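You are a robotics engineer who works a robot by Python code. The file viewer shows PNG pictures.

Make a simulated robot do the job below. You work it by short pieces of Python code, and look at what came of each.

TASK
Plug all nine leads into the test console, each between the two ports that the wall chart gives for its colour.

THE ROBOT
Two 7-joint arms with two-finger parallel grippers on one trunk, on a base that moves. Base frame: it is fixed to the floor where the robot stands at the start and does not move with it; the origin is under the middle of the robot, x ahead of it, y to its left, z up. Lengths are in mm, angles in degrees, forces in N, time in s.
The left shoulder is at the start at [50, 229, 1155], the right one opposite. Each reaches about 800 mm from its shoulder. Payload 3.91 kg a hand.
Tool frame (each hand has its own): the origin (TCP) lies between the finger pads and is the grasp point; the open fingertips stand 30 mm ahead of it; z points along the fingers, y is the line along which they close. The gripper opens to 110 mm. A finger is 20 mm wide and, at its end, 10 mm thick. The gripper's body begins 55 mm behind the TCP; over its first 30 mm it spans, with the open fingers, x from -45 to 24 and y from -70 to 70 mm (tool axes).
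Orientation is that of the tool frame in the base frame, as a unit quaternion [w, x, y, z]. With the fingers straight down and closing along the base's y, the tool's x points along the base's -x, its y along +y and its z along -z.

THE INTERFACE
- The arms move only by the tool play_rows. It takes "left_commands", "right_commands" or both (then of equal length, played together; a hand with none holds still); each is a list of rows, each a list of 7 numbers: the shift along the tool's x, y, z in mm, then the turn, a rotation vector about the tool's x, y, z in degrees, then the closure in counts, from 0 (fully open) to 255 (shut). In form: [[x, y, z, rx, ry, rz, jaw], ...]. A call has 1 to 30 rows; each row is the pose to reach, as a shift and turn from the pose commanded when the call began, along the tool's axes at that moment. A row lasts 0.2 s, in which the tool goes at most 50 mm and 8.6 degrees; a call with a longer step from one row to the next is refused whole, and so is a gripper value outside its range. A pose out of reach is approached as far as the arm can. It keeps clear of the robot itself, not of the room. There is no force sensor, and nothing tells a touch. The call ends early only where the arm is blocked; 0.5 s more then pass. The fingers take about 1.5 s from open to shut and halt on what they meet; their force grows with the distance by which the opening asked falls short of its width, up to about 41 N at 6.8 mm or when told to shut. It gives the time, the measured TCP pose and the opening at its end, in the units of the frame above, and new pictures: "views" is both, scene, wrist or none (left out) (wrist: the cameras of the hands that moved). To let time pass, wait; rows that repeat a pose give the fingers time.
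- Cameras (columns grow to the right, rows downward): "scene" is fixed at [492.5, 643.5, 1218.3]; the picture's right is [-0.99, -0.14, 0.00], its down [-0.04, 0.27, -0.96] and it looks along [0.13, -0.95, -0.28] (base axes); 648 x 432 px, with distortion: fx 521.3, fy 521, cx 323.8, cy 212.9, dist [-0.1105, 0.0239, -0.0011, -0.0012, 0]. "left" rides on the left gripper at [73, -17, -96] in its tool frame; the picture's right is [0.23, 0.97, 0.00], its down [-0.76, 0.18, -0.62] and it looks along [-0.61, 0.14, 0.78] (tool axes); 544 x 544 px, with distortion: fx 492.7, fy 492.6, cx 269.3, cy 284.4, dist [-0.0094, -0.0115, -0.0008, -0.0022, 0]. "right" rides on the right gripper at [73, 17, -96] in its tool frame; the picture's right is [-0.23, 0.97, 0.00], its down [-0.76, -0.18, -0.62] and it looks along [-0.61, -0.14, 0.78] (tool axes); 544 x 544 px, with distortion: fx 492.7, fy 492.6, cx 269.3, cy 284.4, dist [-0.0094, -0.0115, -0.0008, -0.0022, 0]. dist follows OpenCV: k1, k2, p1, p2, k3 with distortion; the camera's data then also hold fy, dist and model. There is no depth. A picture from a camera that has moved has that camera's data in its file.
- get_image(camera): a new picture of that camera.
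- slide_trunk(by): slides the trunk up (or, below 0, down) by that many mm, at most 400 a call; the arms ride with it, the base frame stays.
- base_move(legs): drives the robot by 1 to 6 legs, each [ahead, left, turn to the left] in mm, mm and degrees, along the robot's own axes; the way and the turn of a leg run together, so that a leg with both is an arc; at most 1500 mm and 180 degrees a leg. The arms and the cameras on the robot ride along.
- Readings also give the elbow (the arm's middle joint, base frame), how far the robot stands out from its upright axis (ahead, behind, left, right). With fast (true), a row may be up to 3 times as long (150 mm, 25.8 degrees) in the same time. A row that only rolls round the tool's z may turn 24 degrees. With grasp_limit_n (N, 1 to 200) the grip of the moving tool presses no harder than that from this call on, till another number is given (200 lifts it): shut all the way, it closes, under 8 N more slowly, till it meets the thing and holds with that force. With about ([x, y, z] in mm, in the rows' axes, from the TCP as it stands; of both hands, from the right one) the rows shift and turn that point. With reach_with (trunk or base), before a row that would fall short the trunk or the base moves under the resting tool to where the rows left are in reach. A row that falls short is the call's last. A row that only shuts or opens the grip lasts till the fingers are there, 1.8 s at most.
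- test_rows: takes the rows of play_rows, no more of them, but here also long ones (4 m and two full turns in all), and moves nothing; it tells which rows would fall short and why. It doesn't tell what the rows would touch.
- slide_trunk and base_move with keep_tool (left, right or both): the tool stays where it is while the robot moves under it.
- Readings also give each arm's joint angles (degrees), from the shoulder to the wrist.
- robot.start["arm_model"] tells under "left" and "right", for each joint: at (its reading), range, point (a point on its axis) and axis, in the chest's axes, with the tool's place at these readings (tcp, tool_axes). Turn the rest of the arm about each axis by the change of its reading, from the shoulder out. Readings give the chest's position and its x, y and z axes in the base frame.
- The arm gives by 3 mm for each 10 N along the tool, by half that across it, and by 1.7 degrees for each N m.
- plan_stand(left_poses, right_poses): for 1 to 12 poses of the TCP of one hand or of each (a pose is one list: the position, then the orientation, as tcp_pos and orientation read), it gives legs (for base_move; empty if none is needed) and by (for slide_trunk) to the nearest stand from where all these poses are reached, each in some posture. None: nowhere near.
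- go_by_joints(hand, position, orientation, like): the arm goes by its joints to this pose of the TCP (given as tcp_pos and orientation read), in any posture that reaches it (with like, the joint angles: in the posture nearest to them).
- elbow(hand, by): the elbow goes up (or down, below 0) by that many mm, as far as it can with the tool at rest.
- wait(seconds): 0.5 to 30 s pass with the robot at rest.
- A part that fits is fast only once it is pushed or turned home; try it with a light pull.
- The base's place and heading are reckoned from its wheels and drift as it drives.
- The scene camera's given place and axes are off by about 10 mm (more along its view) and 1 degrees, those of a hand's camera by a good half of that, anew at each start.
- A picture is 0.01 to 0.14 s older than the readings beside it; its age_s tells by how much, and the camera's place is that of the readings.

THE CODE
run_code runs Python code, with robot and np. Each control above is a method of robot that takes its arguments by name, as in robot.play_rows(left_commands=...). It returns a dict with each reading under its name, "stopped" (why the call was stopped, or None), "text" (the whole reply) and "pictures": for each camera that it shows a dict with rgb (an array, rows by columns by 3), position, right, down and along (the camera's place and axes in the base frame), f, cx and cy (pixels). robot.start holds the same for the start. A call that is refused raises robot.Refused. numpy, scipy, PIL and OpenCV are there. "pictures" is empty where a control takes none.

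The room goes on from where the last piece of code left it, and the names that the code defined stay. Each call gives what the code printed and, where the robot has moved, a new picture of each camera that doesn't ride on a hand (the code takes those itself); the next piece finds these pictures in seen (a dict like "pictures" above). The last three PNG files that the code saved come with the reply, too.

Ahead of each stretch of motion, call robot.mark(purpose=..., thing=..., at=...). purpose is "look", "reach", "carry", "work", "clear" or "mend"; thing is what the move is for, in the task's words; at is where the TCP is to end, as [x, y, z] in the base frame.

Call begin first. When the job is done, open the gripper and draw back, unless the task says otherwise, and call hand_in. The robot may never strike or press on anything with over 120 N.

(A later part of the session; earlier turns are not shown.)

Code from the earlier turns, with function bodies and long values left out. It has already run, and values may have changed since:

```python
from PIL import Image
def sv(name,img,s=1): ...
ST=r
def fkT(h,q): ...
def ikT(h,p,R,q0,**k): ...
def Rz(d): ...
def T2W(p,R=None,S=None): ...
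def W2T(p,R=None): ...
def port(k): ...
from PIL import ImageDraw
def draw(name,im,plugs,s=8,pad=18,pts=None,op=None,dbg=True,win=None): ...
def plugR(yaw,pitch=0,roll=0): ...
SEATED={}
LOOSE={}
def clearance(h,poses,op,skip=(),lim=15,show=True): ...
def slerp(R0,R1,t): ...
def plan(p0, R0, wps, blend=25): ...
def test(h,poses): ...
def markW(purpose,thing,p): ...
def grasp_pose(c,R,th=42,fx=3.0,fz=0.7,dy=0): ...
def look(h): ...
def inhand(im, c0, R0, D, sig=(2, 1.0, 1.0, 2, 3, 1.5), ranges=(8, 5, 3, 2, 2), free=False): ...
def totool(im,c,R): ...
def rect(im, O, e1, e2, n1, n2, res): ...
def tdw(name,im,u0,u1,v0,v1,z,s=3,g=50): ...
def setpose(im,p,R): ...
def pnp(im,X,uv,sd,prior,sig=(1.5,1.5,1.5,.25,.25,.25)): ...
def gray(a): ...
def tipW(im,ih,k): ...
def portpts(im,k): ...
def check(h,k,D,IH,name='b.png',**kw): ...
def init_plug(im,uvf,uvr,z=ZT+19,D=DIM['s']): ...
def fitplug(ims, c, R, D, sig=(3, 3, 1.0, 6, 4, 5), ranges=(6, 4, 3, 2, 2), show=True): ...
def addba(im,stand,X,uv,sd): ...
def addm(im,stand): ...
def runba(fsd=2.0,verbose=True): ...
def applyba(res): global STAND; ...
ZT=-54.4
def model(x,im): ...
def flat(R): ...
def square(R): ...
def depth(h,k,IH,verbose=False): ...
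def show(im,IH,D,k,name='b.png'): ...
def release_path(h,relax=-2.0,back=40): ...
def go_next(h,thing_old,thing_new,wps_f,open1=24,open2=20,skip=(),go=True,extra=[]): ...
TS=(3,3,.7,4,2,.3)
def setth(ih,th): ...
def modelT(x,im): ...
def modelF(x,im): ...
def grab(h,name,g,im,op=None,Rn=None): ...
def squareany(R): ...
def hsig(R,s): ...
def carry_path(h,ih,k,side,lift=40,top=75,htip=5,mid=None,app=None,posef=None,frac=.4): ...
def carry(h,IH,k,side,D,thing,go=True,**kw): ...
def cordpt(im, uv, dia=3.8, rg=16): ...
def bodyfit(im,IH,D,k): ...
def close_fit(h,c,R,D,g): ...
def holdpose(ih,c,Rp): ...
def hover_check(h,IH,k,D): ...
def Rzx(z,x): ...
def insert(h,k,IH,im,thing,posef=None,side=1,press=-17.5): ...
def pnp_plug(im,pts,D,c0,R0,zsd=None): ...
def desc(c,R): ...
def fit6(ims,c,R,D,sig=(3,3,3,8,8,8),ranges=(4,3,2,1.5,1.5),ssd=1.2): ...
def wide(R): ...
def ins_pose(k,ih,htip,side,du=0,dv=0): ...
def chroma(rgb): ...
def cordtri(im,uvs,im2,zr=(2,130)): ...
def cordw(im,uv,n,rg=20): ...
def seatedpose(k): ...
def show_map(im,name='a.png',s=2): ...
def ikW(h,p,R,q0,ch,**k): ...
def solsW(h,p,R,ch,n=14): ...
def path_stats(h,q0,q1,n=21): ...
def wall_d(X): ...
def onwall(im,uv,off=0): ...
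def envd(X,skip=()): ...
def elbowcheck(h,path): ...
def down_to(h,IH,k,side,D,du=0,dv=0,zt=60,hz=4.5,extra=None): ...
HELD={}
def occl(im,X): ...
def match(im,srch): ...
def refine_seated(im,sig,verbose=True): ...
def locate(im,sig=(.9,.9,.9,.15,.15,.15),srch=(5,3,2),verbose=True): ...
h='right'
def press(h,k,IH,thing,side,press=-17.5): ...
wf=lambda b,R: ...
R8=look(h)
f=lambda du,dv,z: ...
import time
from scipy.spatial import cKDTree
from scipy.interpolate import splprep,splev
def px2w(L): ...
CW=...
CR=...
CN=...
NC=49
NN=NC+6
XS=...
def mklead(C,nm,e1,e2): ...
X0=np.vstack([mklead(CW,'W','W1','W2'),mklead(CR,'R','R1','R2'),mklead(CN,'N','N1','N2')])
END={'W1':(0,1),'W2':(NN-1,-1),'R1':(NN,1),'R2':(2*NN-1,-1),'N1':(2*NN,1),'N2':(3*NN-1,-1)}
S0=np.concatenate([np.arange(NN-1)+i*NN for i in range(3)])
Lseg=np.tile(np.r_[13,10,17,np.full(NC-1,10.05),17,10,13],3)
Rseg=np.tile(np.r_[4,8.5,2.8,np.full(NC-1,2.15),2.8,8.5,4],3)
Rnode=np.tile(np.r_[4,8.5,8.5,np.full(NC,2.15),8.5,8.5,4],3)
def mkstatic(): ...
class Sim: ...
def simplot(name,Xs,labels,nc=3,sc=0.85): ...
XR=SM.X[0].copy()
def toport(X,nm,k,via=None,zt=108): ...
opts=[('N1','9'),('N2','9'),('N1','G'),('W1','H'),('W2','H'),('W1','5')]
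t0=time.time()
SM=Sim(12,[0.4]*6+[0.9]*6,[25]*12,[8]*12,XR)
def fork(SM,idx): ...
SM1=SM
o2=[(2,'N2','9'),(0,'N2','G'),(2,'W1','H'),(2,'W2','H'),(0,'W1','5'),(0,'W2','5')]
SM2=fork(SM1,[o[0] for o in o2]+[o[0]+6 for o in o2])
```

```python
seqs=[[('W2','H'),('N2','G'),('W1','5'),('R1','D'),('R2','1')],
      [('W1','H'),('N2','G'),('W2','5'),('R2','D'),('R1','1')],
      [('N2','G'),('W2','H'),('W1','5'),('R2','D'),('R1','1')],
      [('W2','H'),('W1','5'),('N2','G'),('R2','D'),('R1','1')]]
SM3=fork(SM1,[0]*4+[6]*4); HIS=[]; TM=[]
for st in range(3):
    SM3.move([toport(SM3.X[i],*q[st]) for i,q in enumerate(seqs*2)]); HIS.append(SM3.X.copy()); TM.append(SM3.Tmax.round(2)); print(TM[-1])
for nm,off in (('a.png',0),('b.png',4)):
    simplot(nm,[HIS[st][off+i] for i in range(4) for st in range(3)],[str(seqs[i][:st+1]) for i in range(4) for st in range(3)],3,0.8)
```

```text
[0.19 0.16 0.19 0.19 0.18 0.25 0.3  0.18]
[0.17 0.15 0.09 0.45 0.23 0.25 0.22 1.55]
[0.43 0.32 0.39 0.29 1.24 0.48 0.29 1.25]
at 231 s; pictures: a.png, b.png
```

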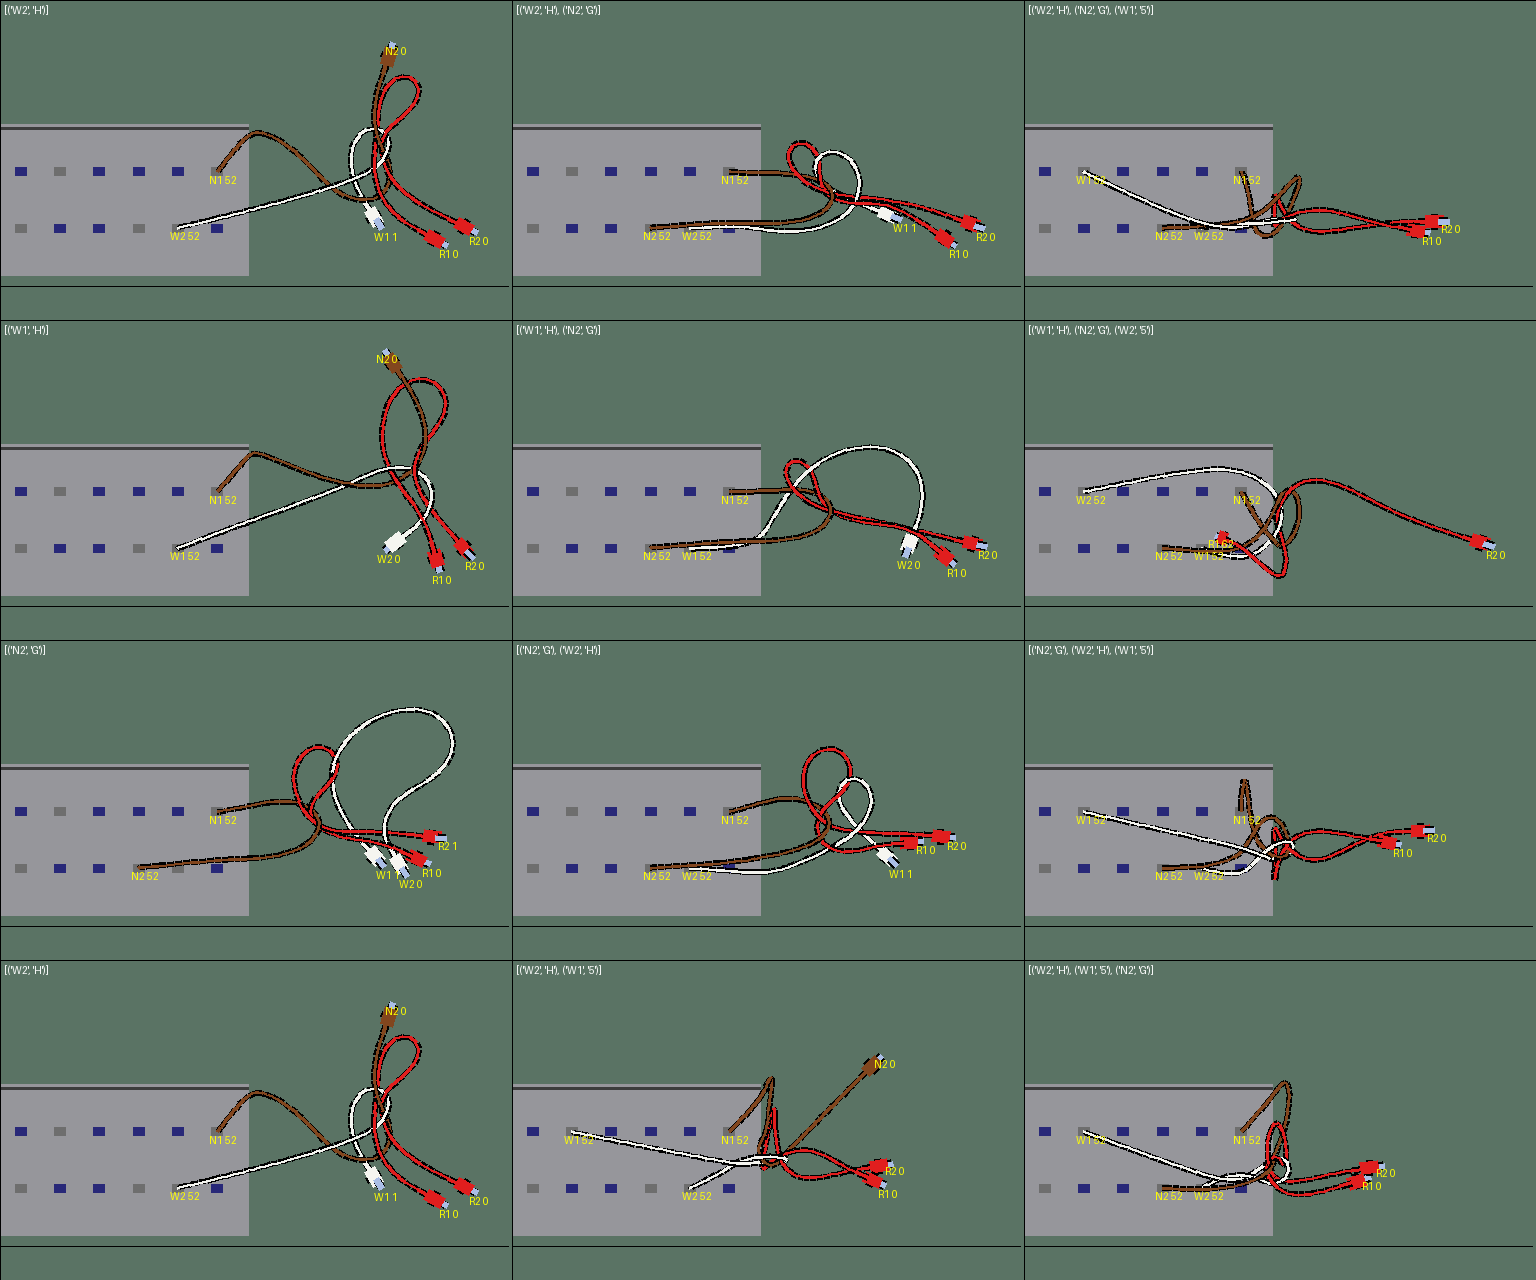

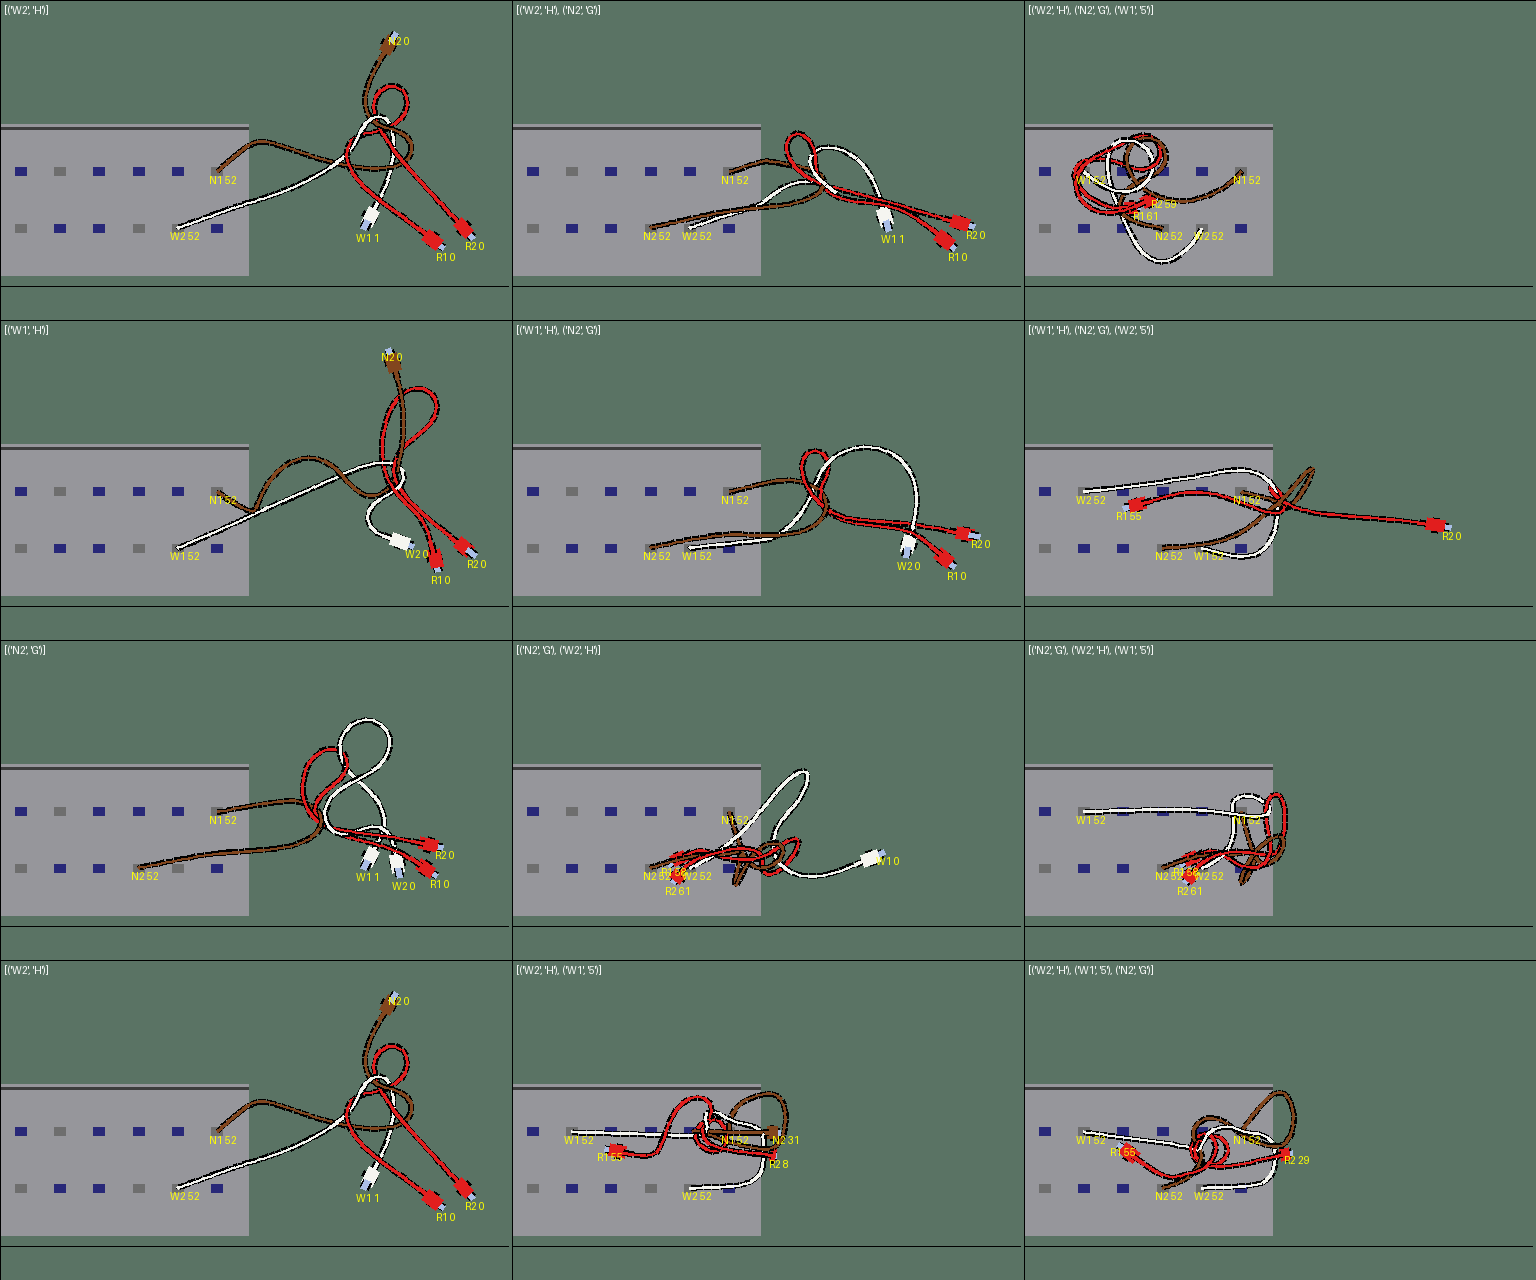

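```python
def runseqs(seqs,base,steps=None,mus=(0.4,0.9),EI=25,pm=8):
    n=len(seqs); s=Sim(n*len(mus),np.repeat(mus,n),[EI]*(n*len(mus)),[pm]*(n*len(mus)),base); H=[];T_=[]
    return s,H,T_
def stepseq(s,H,T_,seqs,st,T=3.0):
    m=s.B//len(seqs); s.move([ (toport(s.X[i],*q[st]) if st<len(q) else None) for i,q in enumerate(seqs*m)],T); H.append(s.X.copy()); T_.append(s.Tmax.round(2)); print(T_[-1])
def showseq(name,H,seqs,off,rows,sts,sc=0.62):
    simplot(name,[H[st][off+i] for i in rows for st in sts],[' '.join(a+'>'+b for a,b in [q[:2] for q in seqs[i][:st+1]]) for i in rows for st in sts],len(sts),sc)
seqs=[[('W1','H'),('N2','G'),('R1','D'),('R2','1'),('W2','5')],
      [('W1','H'),('N2','G'),('R2','D'),('R1','1'),('W2','5')],
      [('N2','G'),('R1','D'),('R2','1'),('W2','H'),('W1','5')],
      [('W1','H'),('R1','D'),('W2','5'),('N2','G'),('R2','1')],
      [('R1','D'),('W2','H'),('N2','G'),('W1','5'),('R2','1')]]
SM4=fork(SM1,[0]*5+[6]*5); H4=[];T4=[]
t0=time.time()
for st in range(5): stepseq(SM4,H4,T4,seqs,st)
print(time.time()-t0)
showseq('a.png',H4,seqs,0,range(5),[1,2,3,4],0.7); showseq('b.png',H4,seqs,5,range(5),[1,2,3,4],0.7)
```

```text
[0.16 0.16 0.19 0.16 0.33 0.25 0.25 0.3  0.25 0.46]
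[0.15 0.15 0.34 0.28 0.15 0.25 0.25 0.57 0.42 0.23]
[0.31 0.32 0.39 0.42 0.11 0.43 0.5  0.98 3.38 0.16]
[0.29 0.49 0.09 0.87 0.23 1.2  1.76 0.27 2.84 0.26]
[0.07 0.07 0.05 0.39 0.38 0.4  0.31 0.1  2.84 1.02]
73.87446737289429
at 231 s; pictures: a.png, b.png
```

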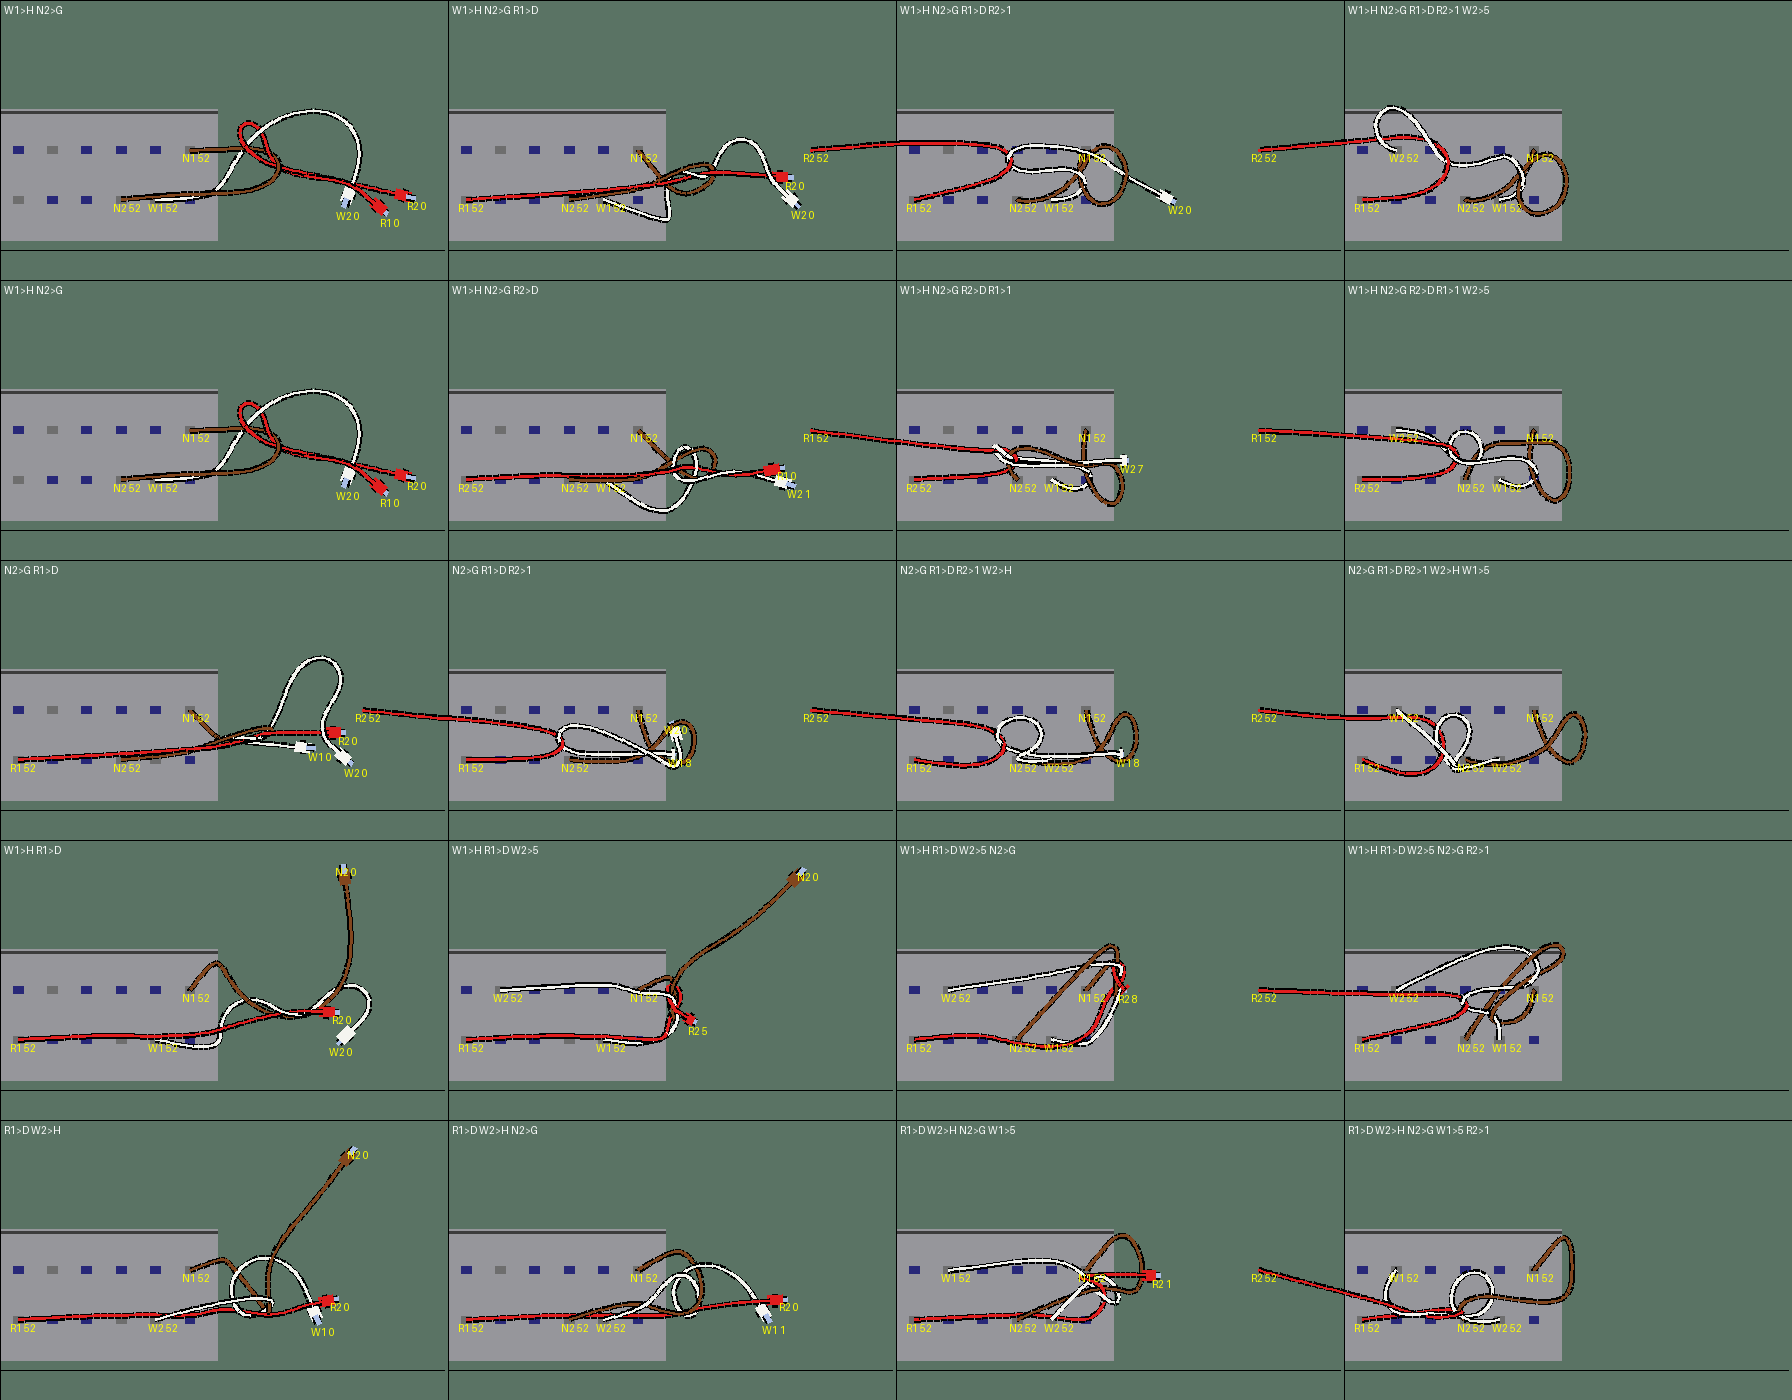

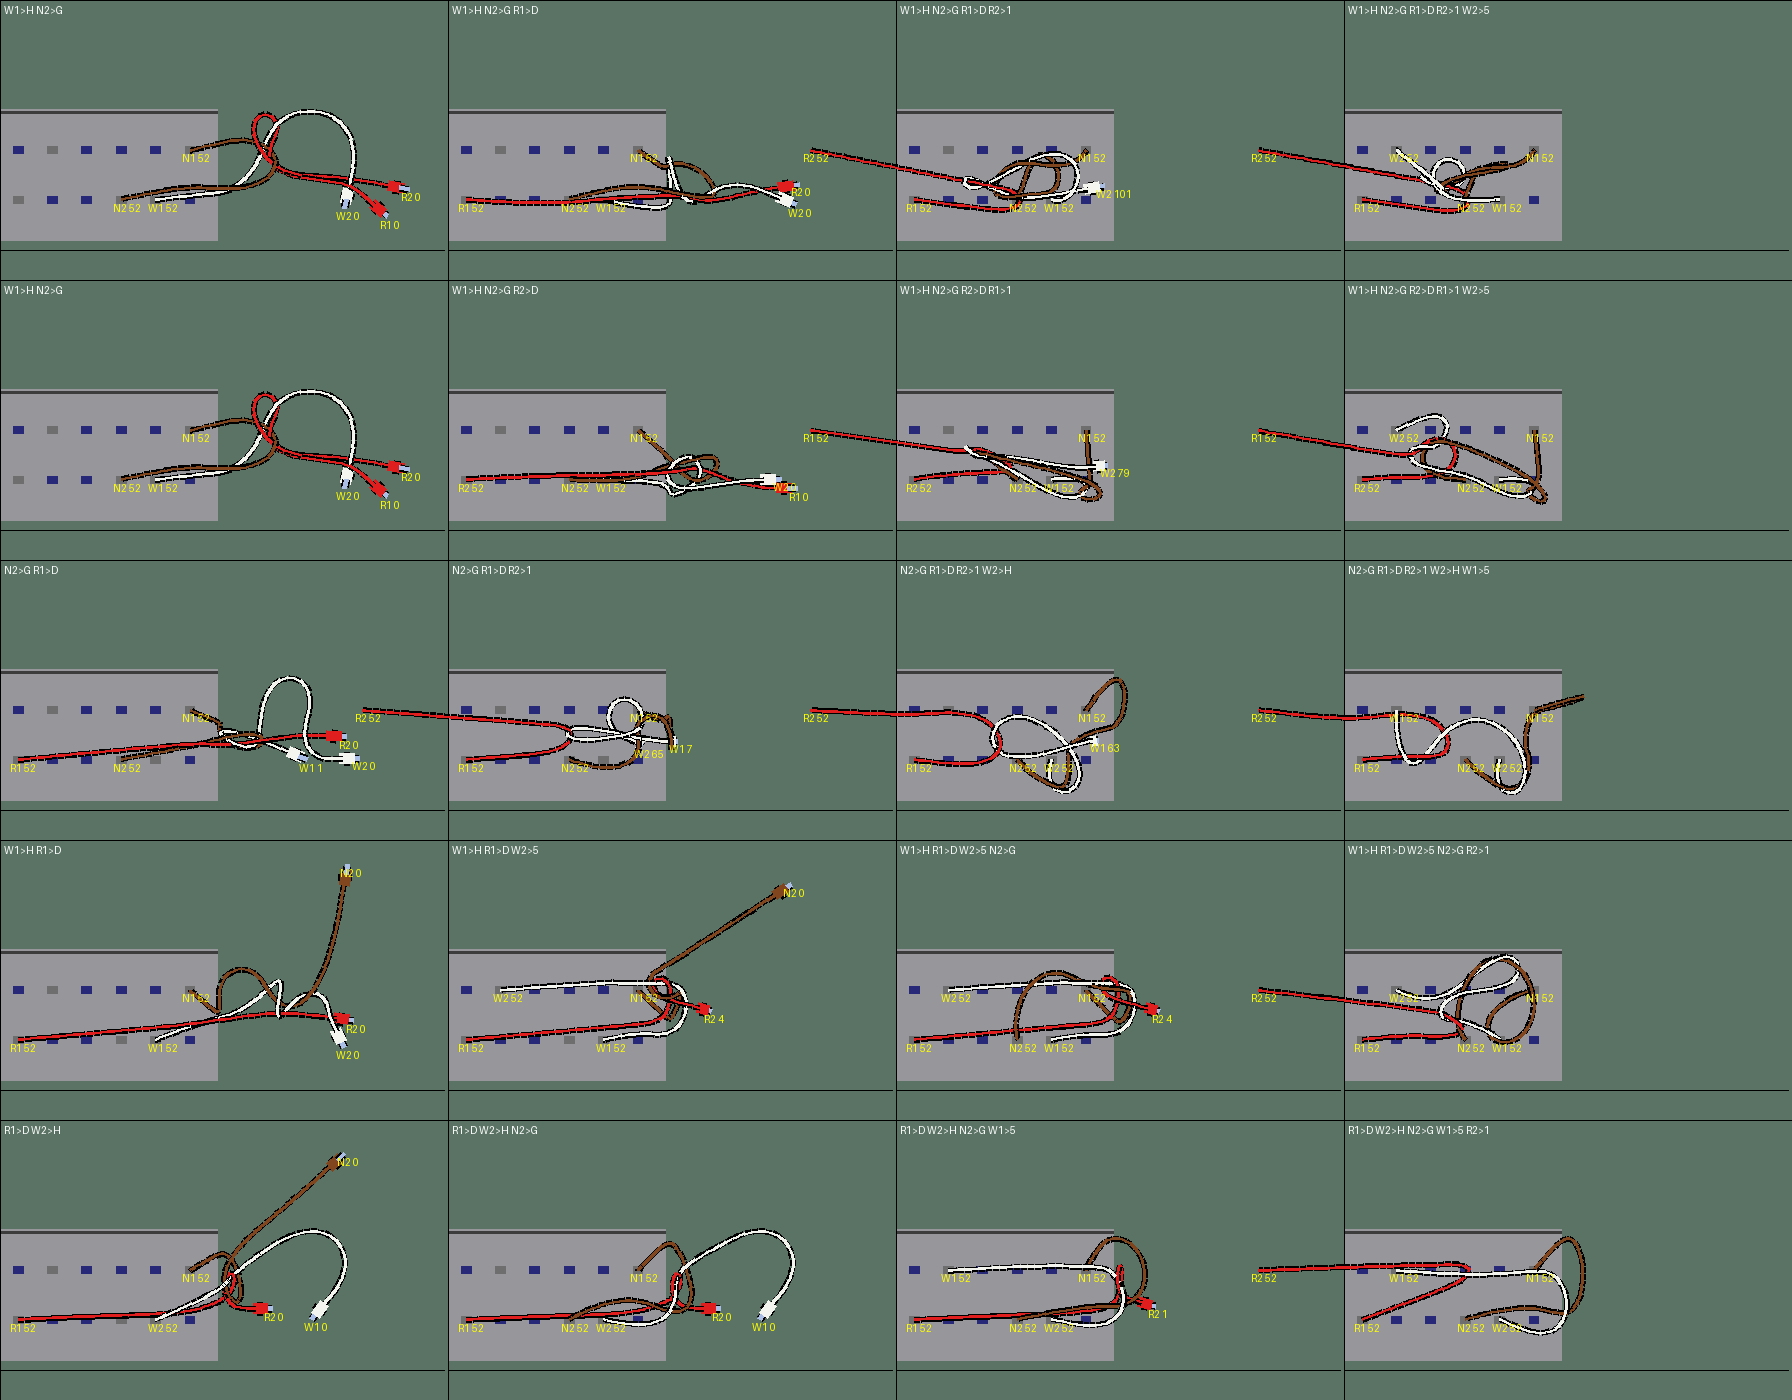

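```python
seqs=[[('N1','9'),('R1','D'),('W2','H'),('N2','G'),('R2','1'),('W1','5')],
      [('R1','D'),('W2','H'),('N2','9'),('N1','G'),('W1','5'),('R2','1')],
      [('R1','D'),('W2','5'),('N2','G'),('W1','H'),('N1','9'),('R2','1')],
      [('N1','9'),('W1','H'),('N2','G'),('R1','D'),('W2','5'),('R2','1')]]
SM5=Sim(8,[0.6]*4+[1.0]*4,[20]*4+[35]*4,[6]*4+[10]*4,XR); H5=[];T5=[]
for st in range(6): stepseq(SM5,H5,T5,seqs,st)
showseq('a.png',H5,seqs,0,range(4),[0,1,2,3,4,5],0.52); showseq('b.png',H5,seqs,4,range(4),[0,1,2,3,4,5],0.52)
```

```text
[0.13 0.28 0.28 0.13 0.2  0.55 0.55 0.2 ]
[0.35 0.21 0.44 0.18 0.54 0.37 0.36 0.28]
[0.22 0.1  0.25 0.2  0.26 0.1  7.91 0.29]
[0.16 0.18 0.18 0.32 0.16 0.12 6.29 0.56]
[1.21 0.41 0.09 0.53 0.53 1.33 6.28 0.62]
[0.09 0.66 0.19 0.29 0.13 3.69 7.22 0.7 ]
at 231 s; pictures: a.png, b.png
```

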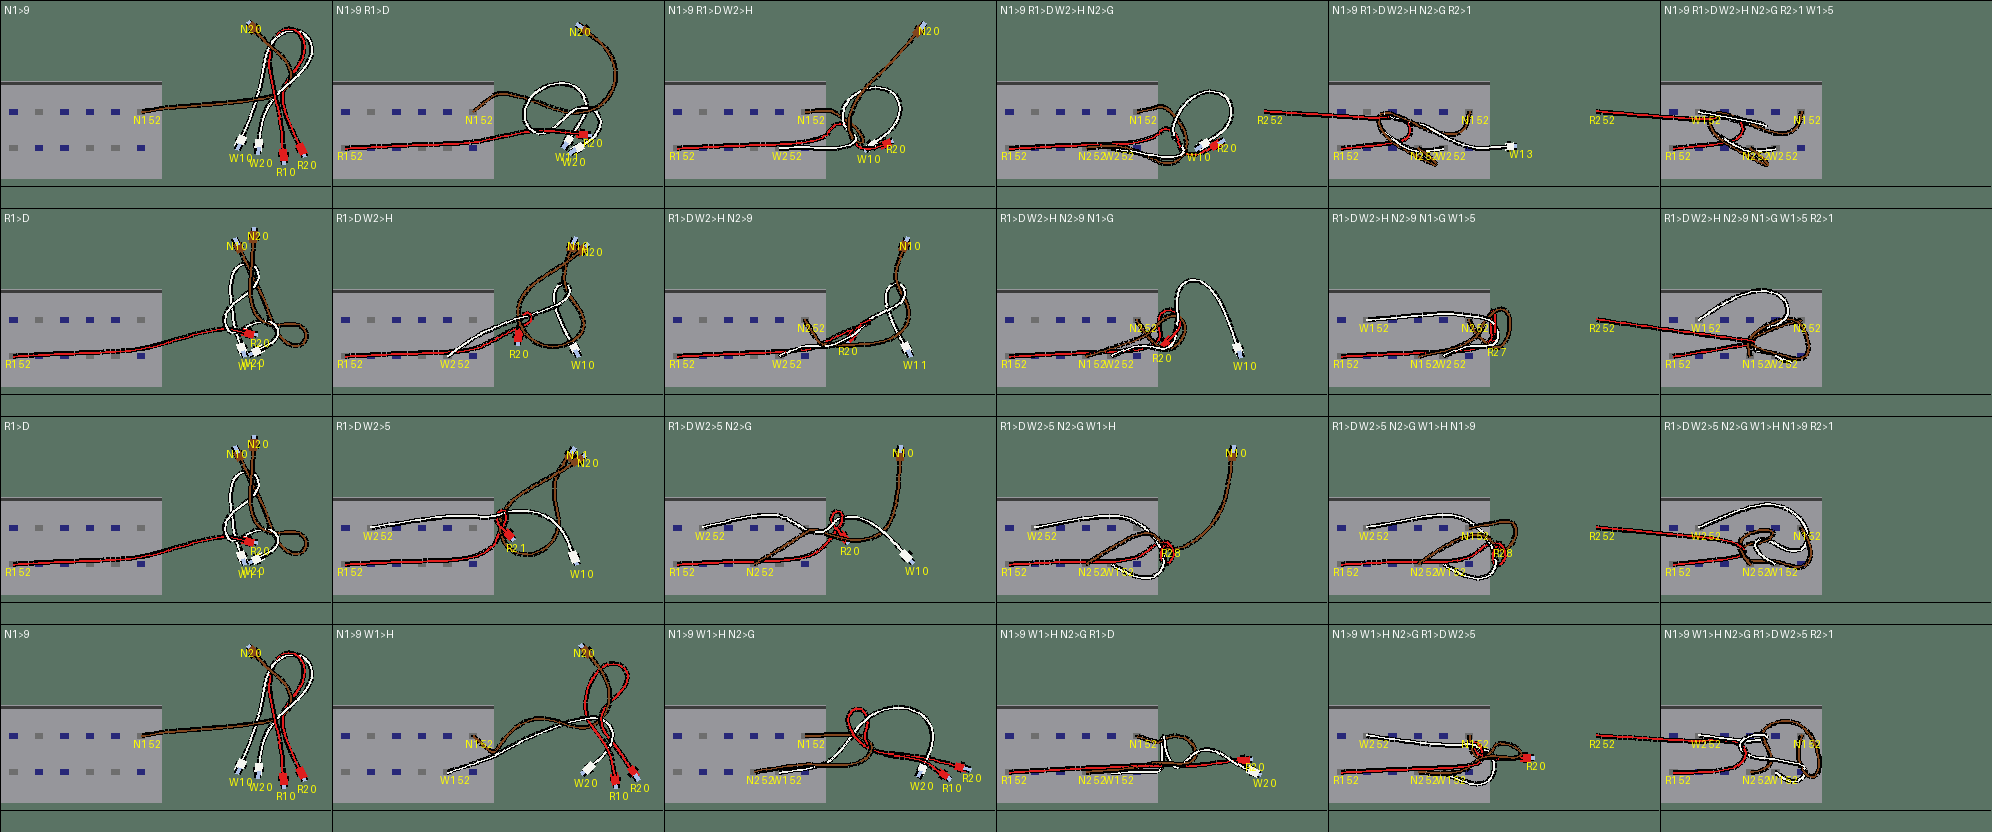

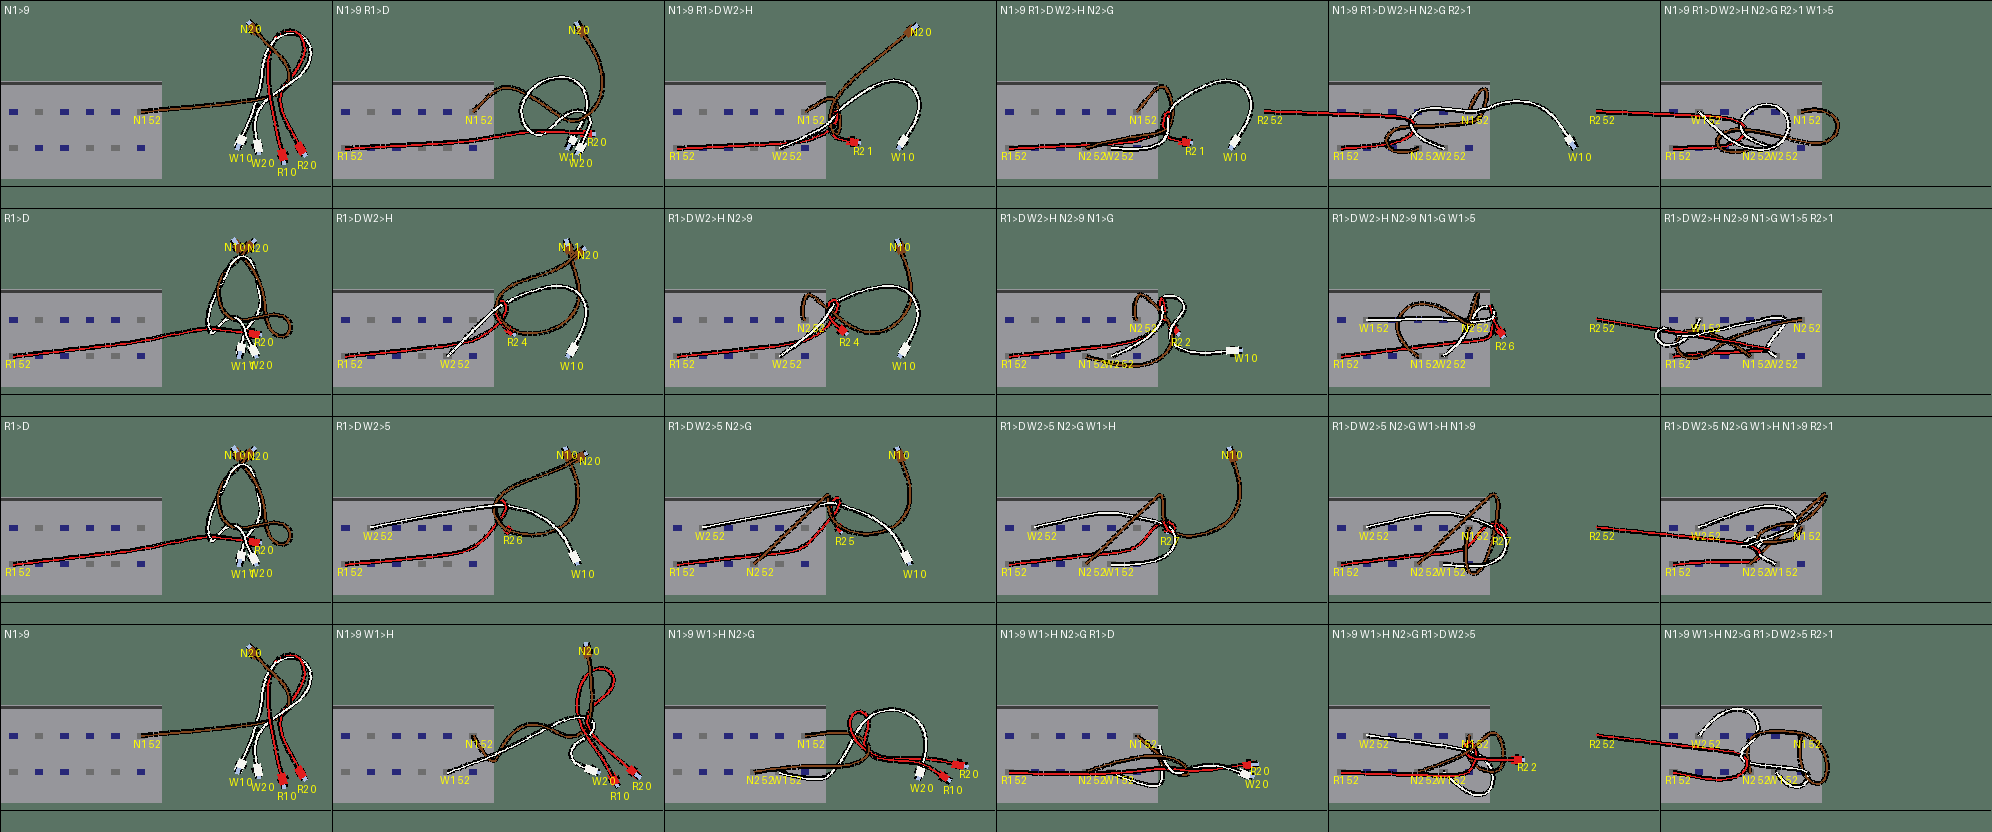

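```python
print(robot.start['arm_model']['right']['range'])
N=fitplug([R8],*LOOSE['N1'],sig=TS); N2_=fitplug([R8],*LOOSE['N2'],sig=TS); LOOSE['N1']=N; LOOSE['N2']=N2_
for th in (44,48):
    for yw in (36,30,24):
        g=grasp_pose(np.r_[N[0][:2],-44.8],plugR(yw),th,1,1); print(th,yw,end=' '); clearance(h,[g],21,skip=('N1',))
g=grasp_pose(np.r_[N[0][:2],-44.8],plugR(30),45,1,1)
p1,R_,back=release_path(h)
Ra=Rzx((0.3,0,-1),(-0.6,-0.8,0)); Rb=Rzx((0.45,0.15,-1),(0.5,-0.85,0))
wf=lambda b,R:[(np.array([-40,-235,125.]),Ra,35,40),(np.array([80,-340,115.]),Rb,40,40),(g[0]+[0,0,42],g[1],30)]
path=plan(p1,R_,[(back,R_,16,16)]+wf(back,R_)); clearance(h,path,24,skip=('J',)); test(h,path+[g]); elbowcheck(h,path+[g]); print(len(path))
```

```text
[[-66.0, 170.0], [-23.0, 147.0], [-147.0, 147.0], [2.0, 144.0], [-164.0, 164.0], [-115.0, 115.0], [-172.0, 172.0]]
plug [ 172.29 -380.03  -45.3 ] yaw 35.4 nose-down 3.2 y-axis tilt -0.2 sd [0.47 0.2  0.65 0.76 1.01 0.29] rms 0.26
plug [ 191.82 -410.01  -45.31] yaw 45.0 nose-down 1.2 y-axis tilt -0.3 sd [0.5  0.26 0.63 0.94 1.05 0.29] rms 0.31
44 36 clear {'tips-table': (3.4, 0), 'tips-N2': (6.5, 0), 'fing-N2': (9.9, 0)}
44 30 clear {'tips-table': (3.4, 0), 'tips-N2': (6.2, 0), 'fing-N2': (12.4, 0)}
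44 24 clear {'tips-table': (3.4, 0), 'tips-N2': (6.1, 0)}
48 36 clear {'tips-table': (3.9, 0), 'tips-N2': (6.5, 0), 'fing-N2': (10.1, 0)}
48 30 clear {'tips-table': (3.9, 0), 'tips-N2': (6.1, 0), 'fing-N2': (12.7, 0)}
48 24 clear {'tips-table': (3.9, 0), 'tips-N2': (5.9, 0)}
clear {}
test: right hand would fall short: row 25, 26, 27 (row 25: joint 7 at its end (1 is at the shoulder); short by 4.0 mm and 3.0 degrees; another posture of the arm reaches the last pose; with reach_with the robot looks for a place from which the rows are in reach)
model elbow: wall 22 minz 262 end [-259. -424.  262.] [  45.   58.  -75.   70.   56.  -11. -170.]
29
at 231 s; pictures: scene
```

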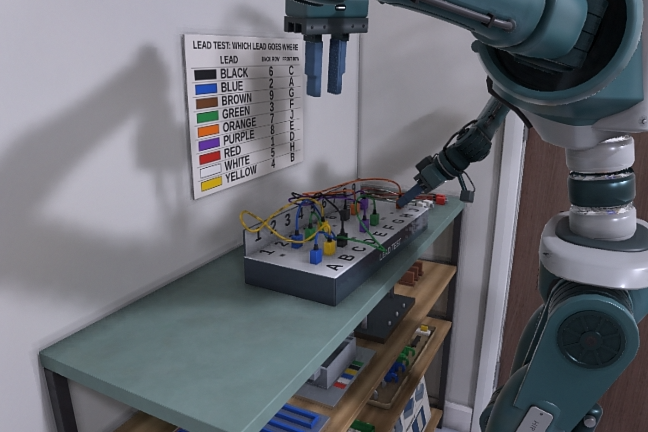

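```python
for th,yw in ((50,30),(50,24),(52,26),(46,22)):
    g=grasp_pose(np.r_[N[0][:2],-44.8],plugR(yw),th,1,1)
    Ra=Rzx((0.2,0,-1),(-0.6,-0.8,0)); Rb=Rzx((0.25,0.05,-1),(0.5,-0.85,0))
    wf=lambda b,R:[(np.array([-30,-225,130.]),Ra,35,40),(np.array([90,-330,115.]),Rb,40,40),(g[0]+[0,0,42],g[1],30)]
    path=plan(p1,R_,[(back,R_,16,16)]+wf(back,R_)); print(th,yw,len(path)); test(h,path+[g]); elbowcheck(h,path+[g])
```

```text
50 30 29
test: every row is in reach
model elbow: wall 22 minz 270 end [-249. -423.  270.] [  49.   58.  -80.   70.   57.  -16. -170.]
50 24 29
test: every row is in reach
model elbow: wall 22 minz 303 end [-222. -419.  303.] [  65.   57. -105.   67.   70.   -9. -169.]
52 26 29
test: every row is in reach
model elbow: wall 22 minz 318 end [-215. -419.  318.] [  70.   57.  -99.   69.   77.  -29. -170.]
46 22 29
test: every row is in reach
model elbow: wall 22 minz 293 end [-230. -421.  293.] [  61.   57.  -99.   66.   68.   -6. -167.]
at 231 s; pictures: scene
```

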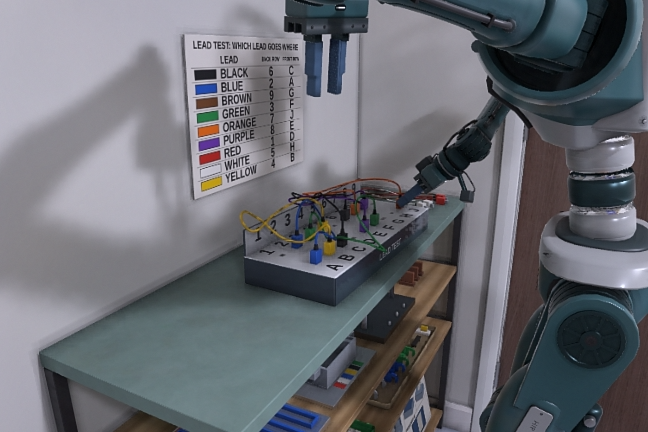

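```python
def armtrace(h,path,q=None):
    q=np.array(ST[h+'_joint angles']) if q is None else q;out=[]
    for pp in path:
        q,e=ikT(h,*W2T(*pp),q);J=fkT(h,q)[2];E=T2W(J[3]);Wr=T2W(J[5]);F=np.array([E+(Wr-E)*t for t in np.linspace(0,1,6)])
        out.append((round(float(wall_d(E)[0]-73)),round(float((wall_d(F)-58).min())),E.round(),q.round(),round(float(np.max(np.abs(e))),1)))
    return out
g=grasp_pose(np.r_[N[0][:2],-44.8],plugR(26),50,1,1)
wf=lambda b,R:[(np.array([-25,-215,130.]),Ra,35,40),(np.array([90,-330,115.]),Rb,40,40),(g[0]+[0,0,42],g[1],30)]
path=plan(p1,R_,[(back,R_,16,16)]+wf(back,R_))+[g]
IHn=(g[1].T@(np.r_[N[0][:2],-44.8]-g[0]),g[1].T@plugR(26)); Rv=Rzx((0,0.25,-1),(0,-1,0))
p2=plan(*g,[(g[0]+[0,0,45],g[1],18,20),(np.array([120,-320,120.]),slerp(g[1],Rv,0.5),35,45),(port('9')+[0,-22,130],Rv,35),(*ins_pose('9',IHn,40,-1),25),(*ins_pose('9',IHn,-17,-1),15)])
for i,t in enumerate(armtrace(h,path+p2)):
    if i%2==0: print(i,t)
test(h,path+p2); clearance(h,p2[:-1]+[ins_pose('9',IHn,-10,-1)],13,skip=('N1',))
```

```text
0 (30, 45, array([-264., -450.,  331.]), array([  71.,   67., -123.,  133.,   -7.,  -64.,  106.]), 0.0)
2 (24, 39, array([-285., -462.,  352.]), array([  78.,   72., -124.,  139.,    2.,  -62.,   94.]), 0.0)
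4 (22, 37, array([-286., -464.,  375.]), array([  90.,   74., -125.,  137.,   26.,  -55.,   67.]), 0.0)
6 (23, 38, array([-272., -459.,  395.]), array([ 100.,   71., -126.,  131.,   50.,  -55.,   41.]), 0.0)
8 (32, 47, array([-250., -447.,  415.]), array([ 107.,   66., -127.,  124.,   68.,  -58.,   17.]), 0.0)
10 (40, 55, array([-237., -439.,  426.]), array([ 109.,   63., -128.,  117.,   78.,  -60.,   -6.]), 0.0)
12 (41, 56, array([-236., -438.,  426.]), array([ 109.,   62., -128.,  109.,   82.,  -58.,  -30.]), 0.0)
14 (42, 57, array([-233., -437.,  423.]), array([ 108.,   62., -128.,  101.,   86.,  -55.,  -55.]), 0.0)
16 (46, 61, array([-225., -433.,  419.]), array([ 105.,   60., -127.,   92.,   91.,  -53.,  -80.]), 0.0)
18 (49, 64, array([-220., -430.,  411.]), array([ 102.,   60., -126.,   87.,   92.,  -49., -100.]), 0.0)
20 (48, 63, array([-220., -431.,  401.]), array([  99.,   60., -126.,   84.,   91.,  -41., -117.]), 0.0)
22 (47, 62, array([-221., -432.,  388.]), array([  95.,   60., -125.,   81.,   92.,  -33., -136.]), 0.0)
24 (48, 63, array([-221., -431.,  371.]), array([  88.,   60., -121.,   75.,  100.,  -27., -162.]), 0.0)
26 (43, 58, array([-247., -436.,  309.]), array([  61.,   62.,  -84.,   75.,   76.,  -30., -167.]), 25.9)
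28 (45, 60, array([-251., -434.,  296.]), array([  56.,   62.,  -84.,   75.,   61.,  -20., -167.]), 55.5)
30 (51, 66, array([-247., -428.,  285.]), array([  54.,   59.,  -84.,   72.,   59.,  -17., -167.]), 55.8)
32 (43, 58, array([-248., -436.,  306.]), array([  60.,   62.,  -84.,   76.,   69.,  -27., -167.]), 41.7)
34 (33, 48, array([-260., -447.,  326.]), array([  64.,   66.,  -81.,   75.,   82.,  -40., -167.]), 58.8)
36 (45, 60, array([-236., -434.,  325.]), array([  67.,   62.,  -81.,   78.,   81.,  -49., -150.]), 0.0)
38 (46, 61, array([-230., -433.,  334.]), array([  71.,   61.,  -81.,   82.,   80.,  -59., -130.]), 0.0)
40 (49, 64, array([-224., -430.,  339.]), array([  73.,   60.,  -81.,   85.,   80.,  -67., -112.]), 0.0)
42 (52, 67, array([-220., -427.,  340.]), array([ 74.,  59., -81.,  88.,  83., -73., -94.]), 0.0)
44 (54, 69, array([-218., -425.,  339.]), array([ 74.,  59., -80.,  91.,  86., -76., -77.]), 0.0)
46 (53, 68, array([-219., -426.,  336.]), array([ 72.,  59., -79.,  94.,  92., -77., -62.]), 0.0)
48 (46, 61, array([-235., -433.,  321.]), array([ 66.,  61., -76.,  90., 105., -70., -68.]), 0.0)
50 (47, 62, array([-245., -432.,  298.]), array([ 57.,  61., -72.,  81., 122., -67., -86.]), 0.0)
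52 (57, 72, array([-242., -422.,  277.]), array([ 51.,  57., -71.,  73., 128., -67., -95.]), 0.0)
54 (66, 81, array([-237., -413.,  263.]), array([ 49.,  55., -71.,  69., 128., -66., -99.]), 0.0)
test: every row is in reach
clear {'tips-console': (3.3, 24), 'tips-N2': (14.7, 0)}
at 231 s; pictures: scene
```

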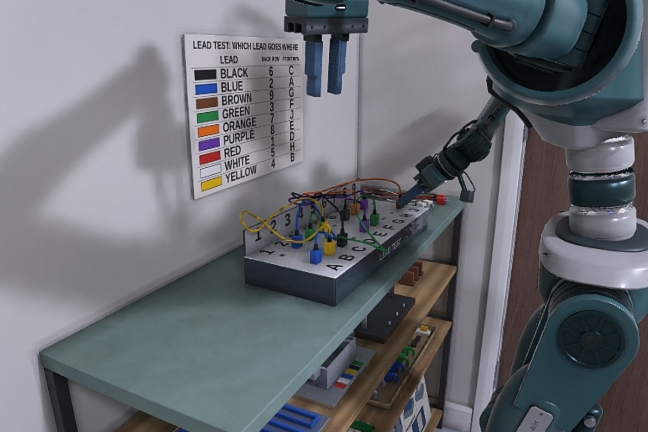

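```python
HELD[h]=None
ok=go_next(h,'orange lead','brown lead',wf,open1=27,open2=22,skip=('J','N1'),extra=[g])
im=look(h); sv('a.png',np.clip(im['rgb']*1.4,0,255),1.3); N=fitplug([im],*LOOSE['N1'],sig=TS); draw('b.png',im,[N],pad=50)
```

```text
clear {'tips-N2': (3.0, 29), 'tips-table': (4.2, 29), 'fing-N2': (13.1, 29)}
test: every row is in reach
right at [ 136.4 -370.9   48.5] err [-19.4  17.2  27.3] [  7.4   9.3 -22.9] open 21.6 q [  70   62  -95   72   94  -32 -172] elb [-237. -437.  331.] chz 1261.3 t 238.0
plug [ 171.72 -380.    -44.88] yaw 36.3 nose-down 2.2 y-axis tilt -0.3 sd [0.14 0.13 0.63 0.38 0.92 0.27] rms 0.37
at 238 s; pictures: scene, a.png, b.png
```

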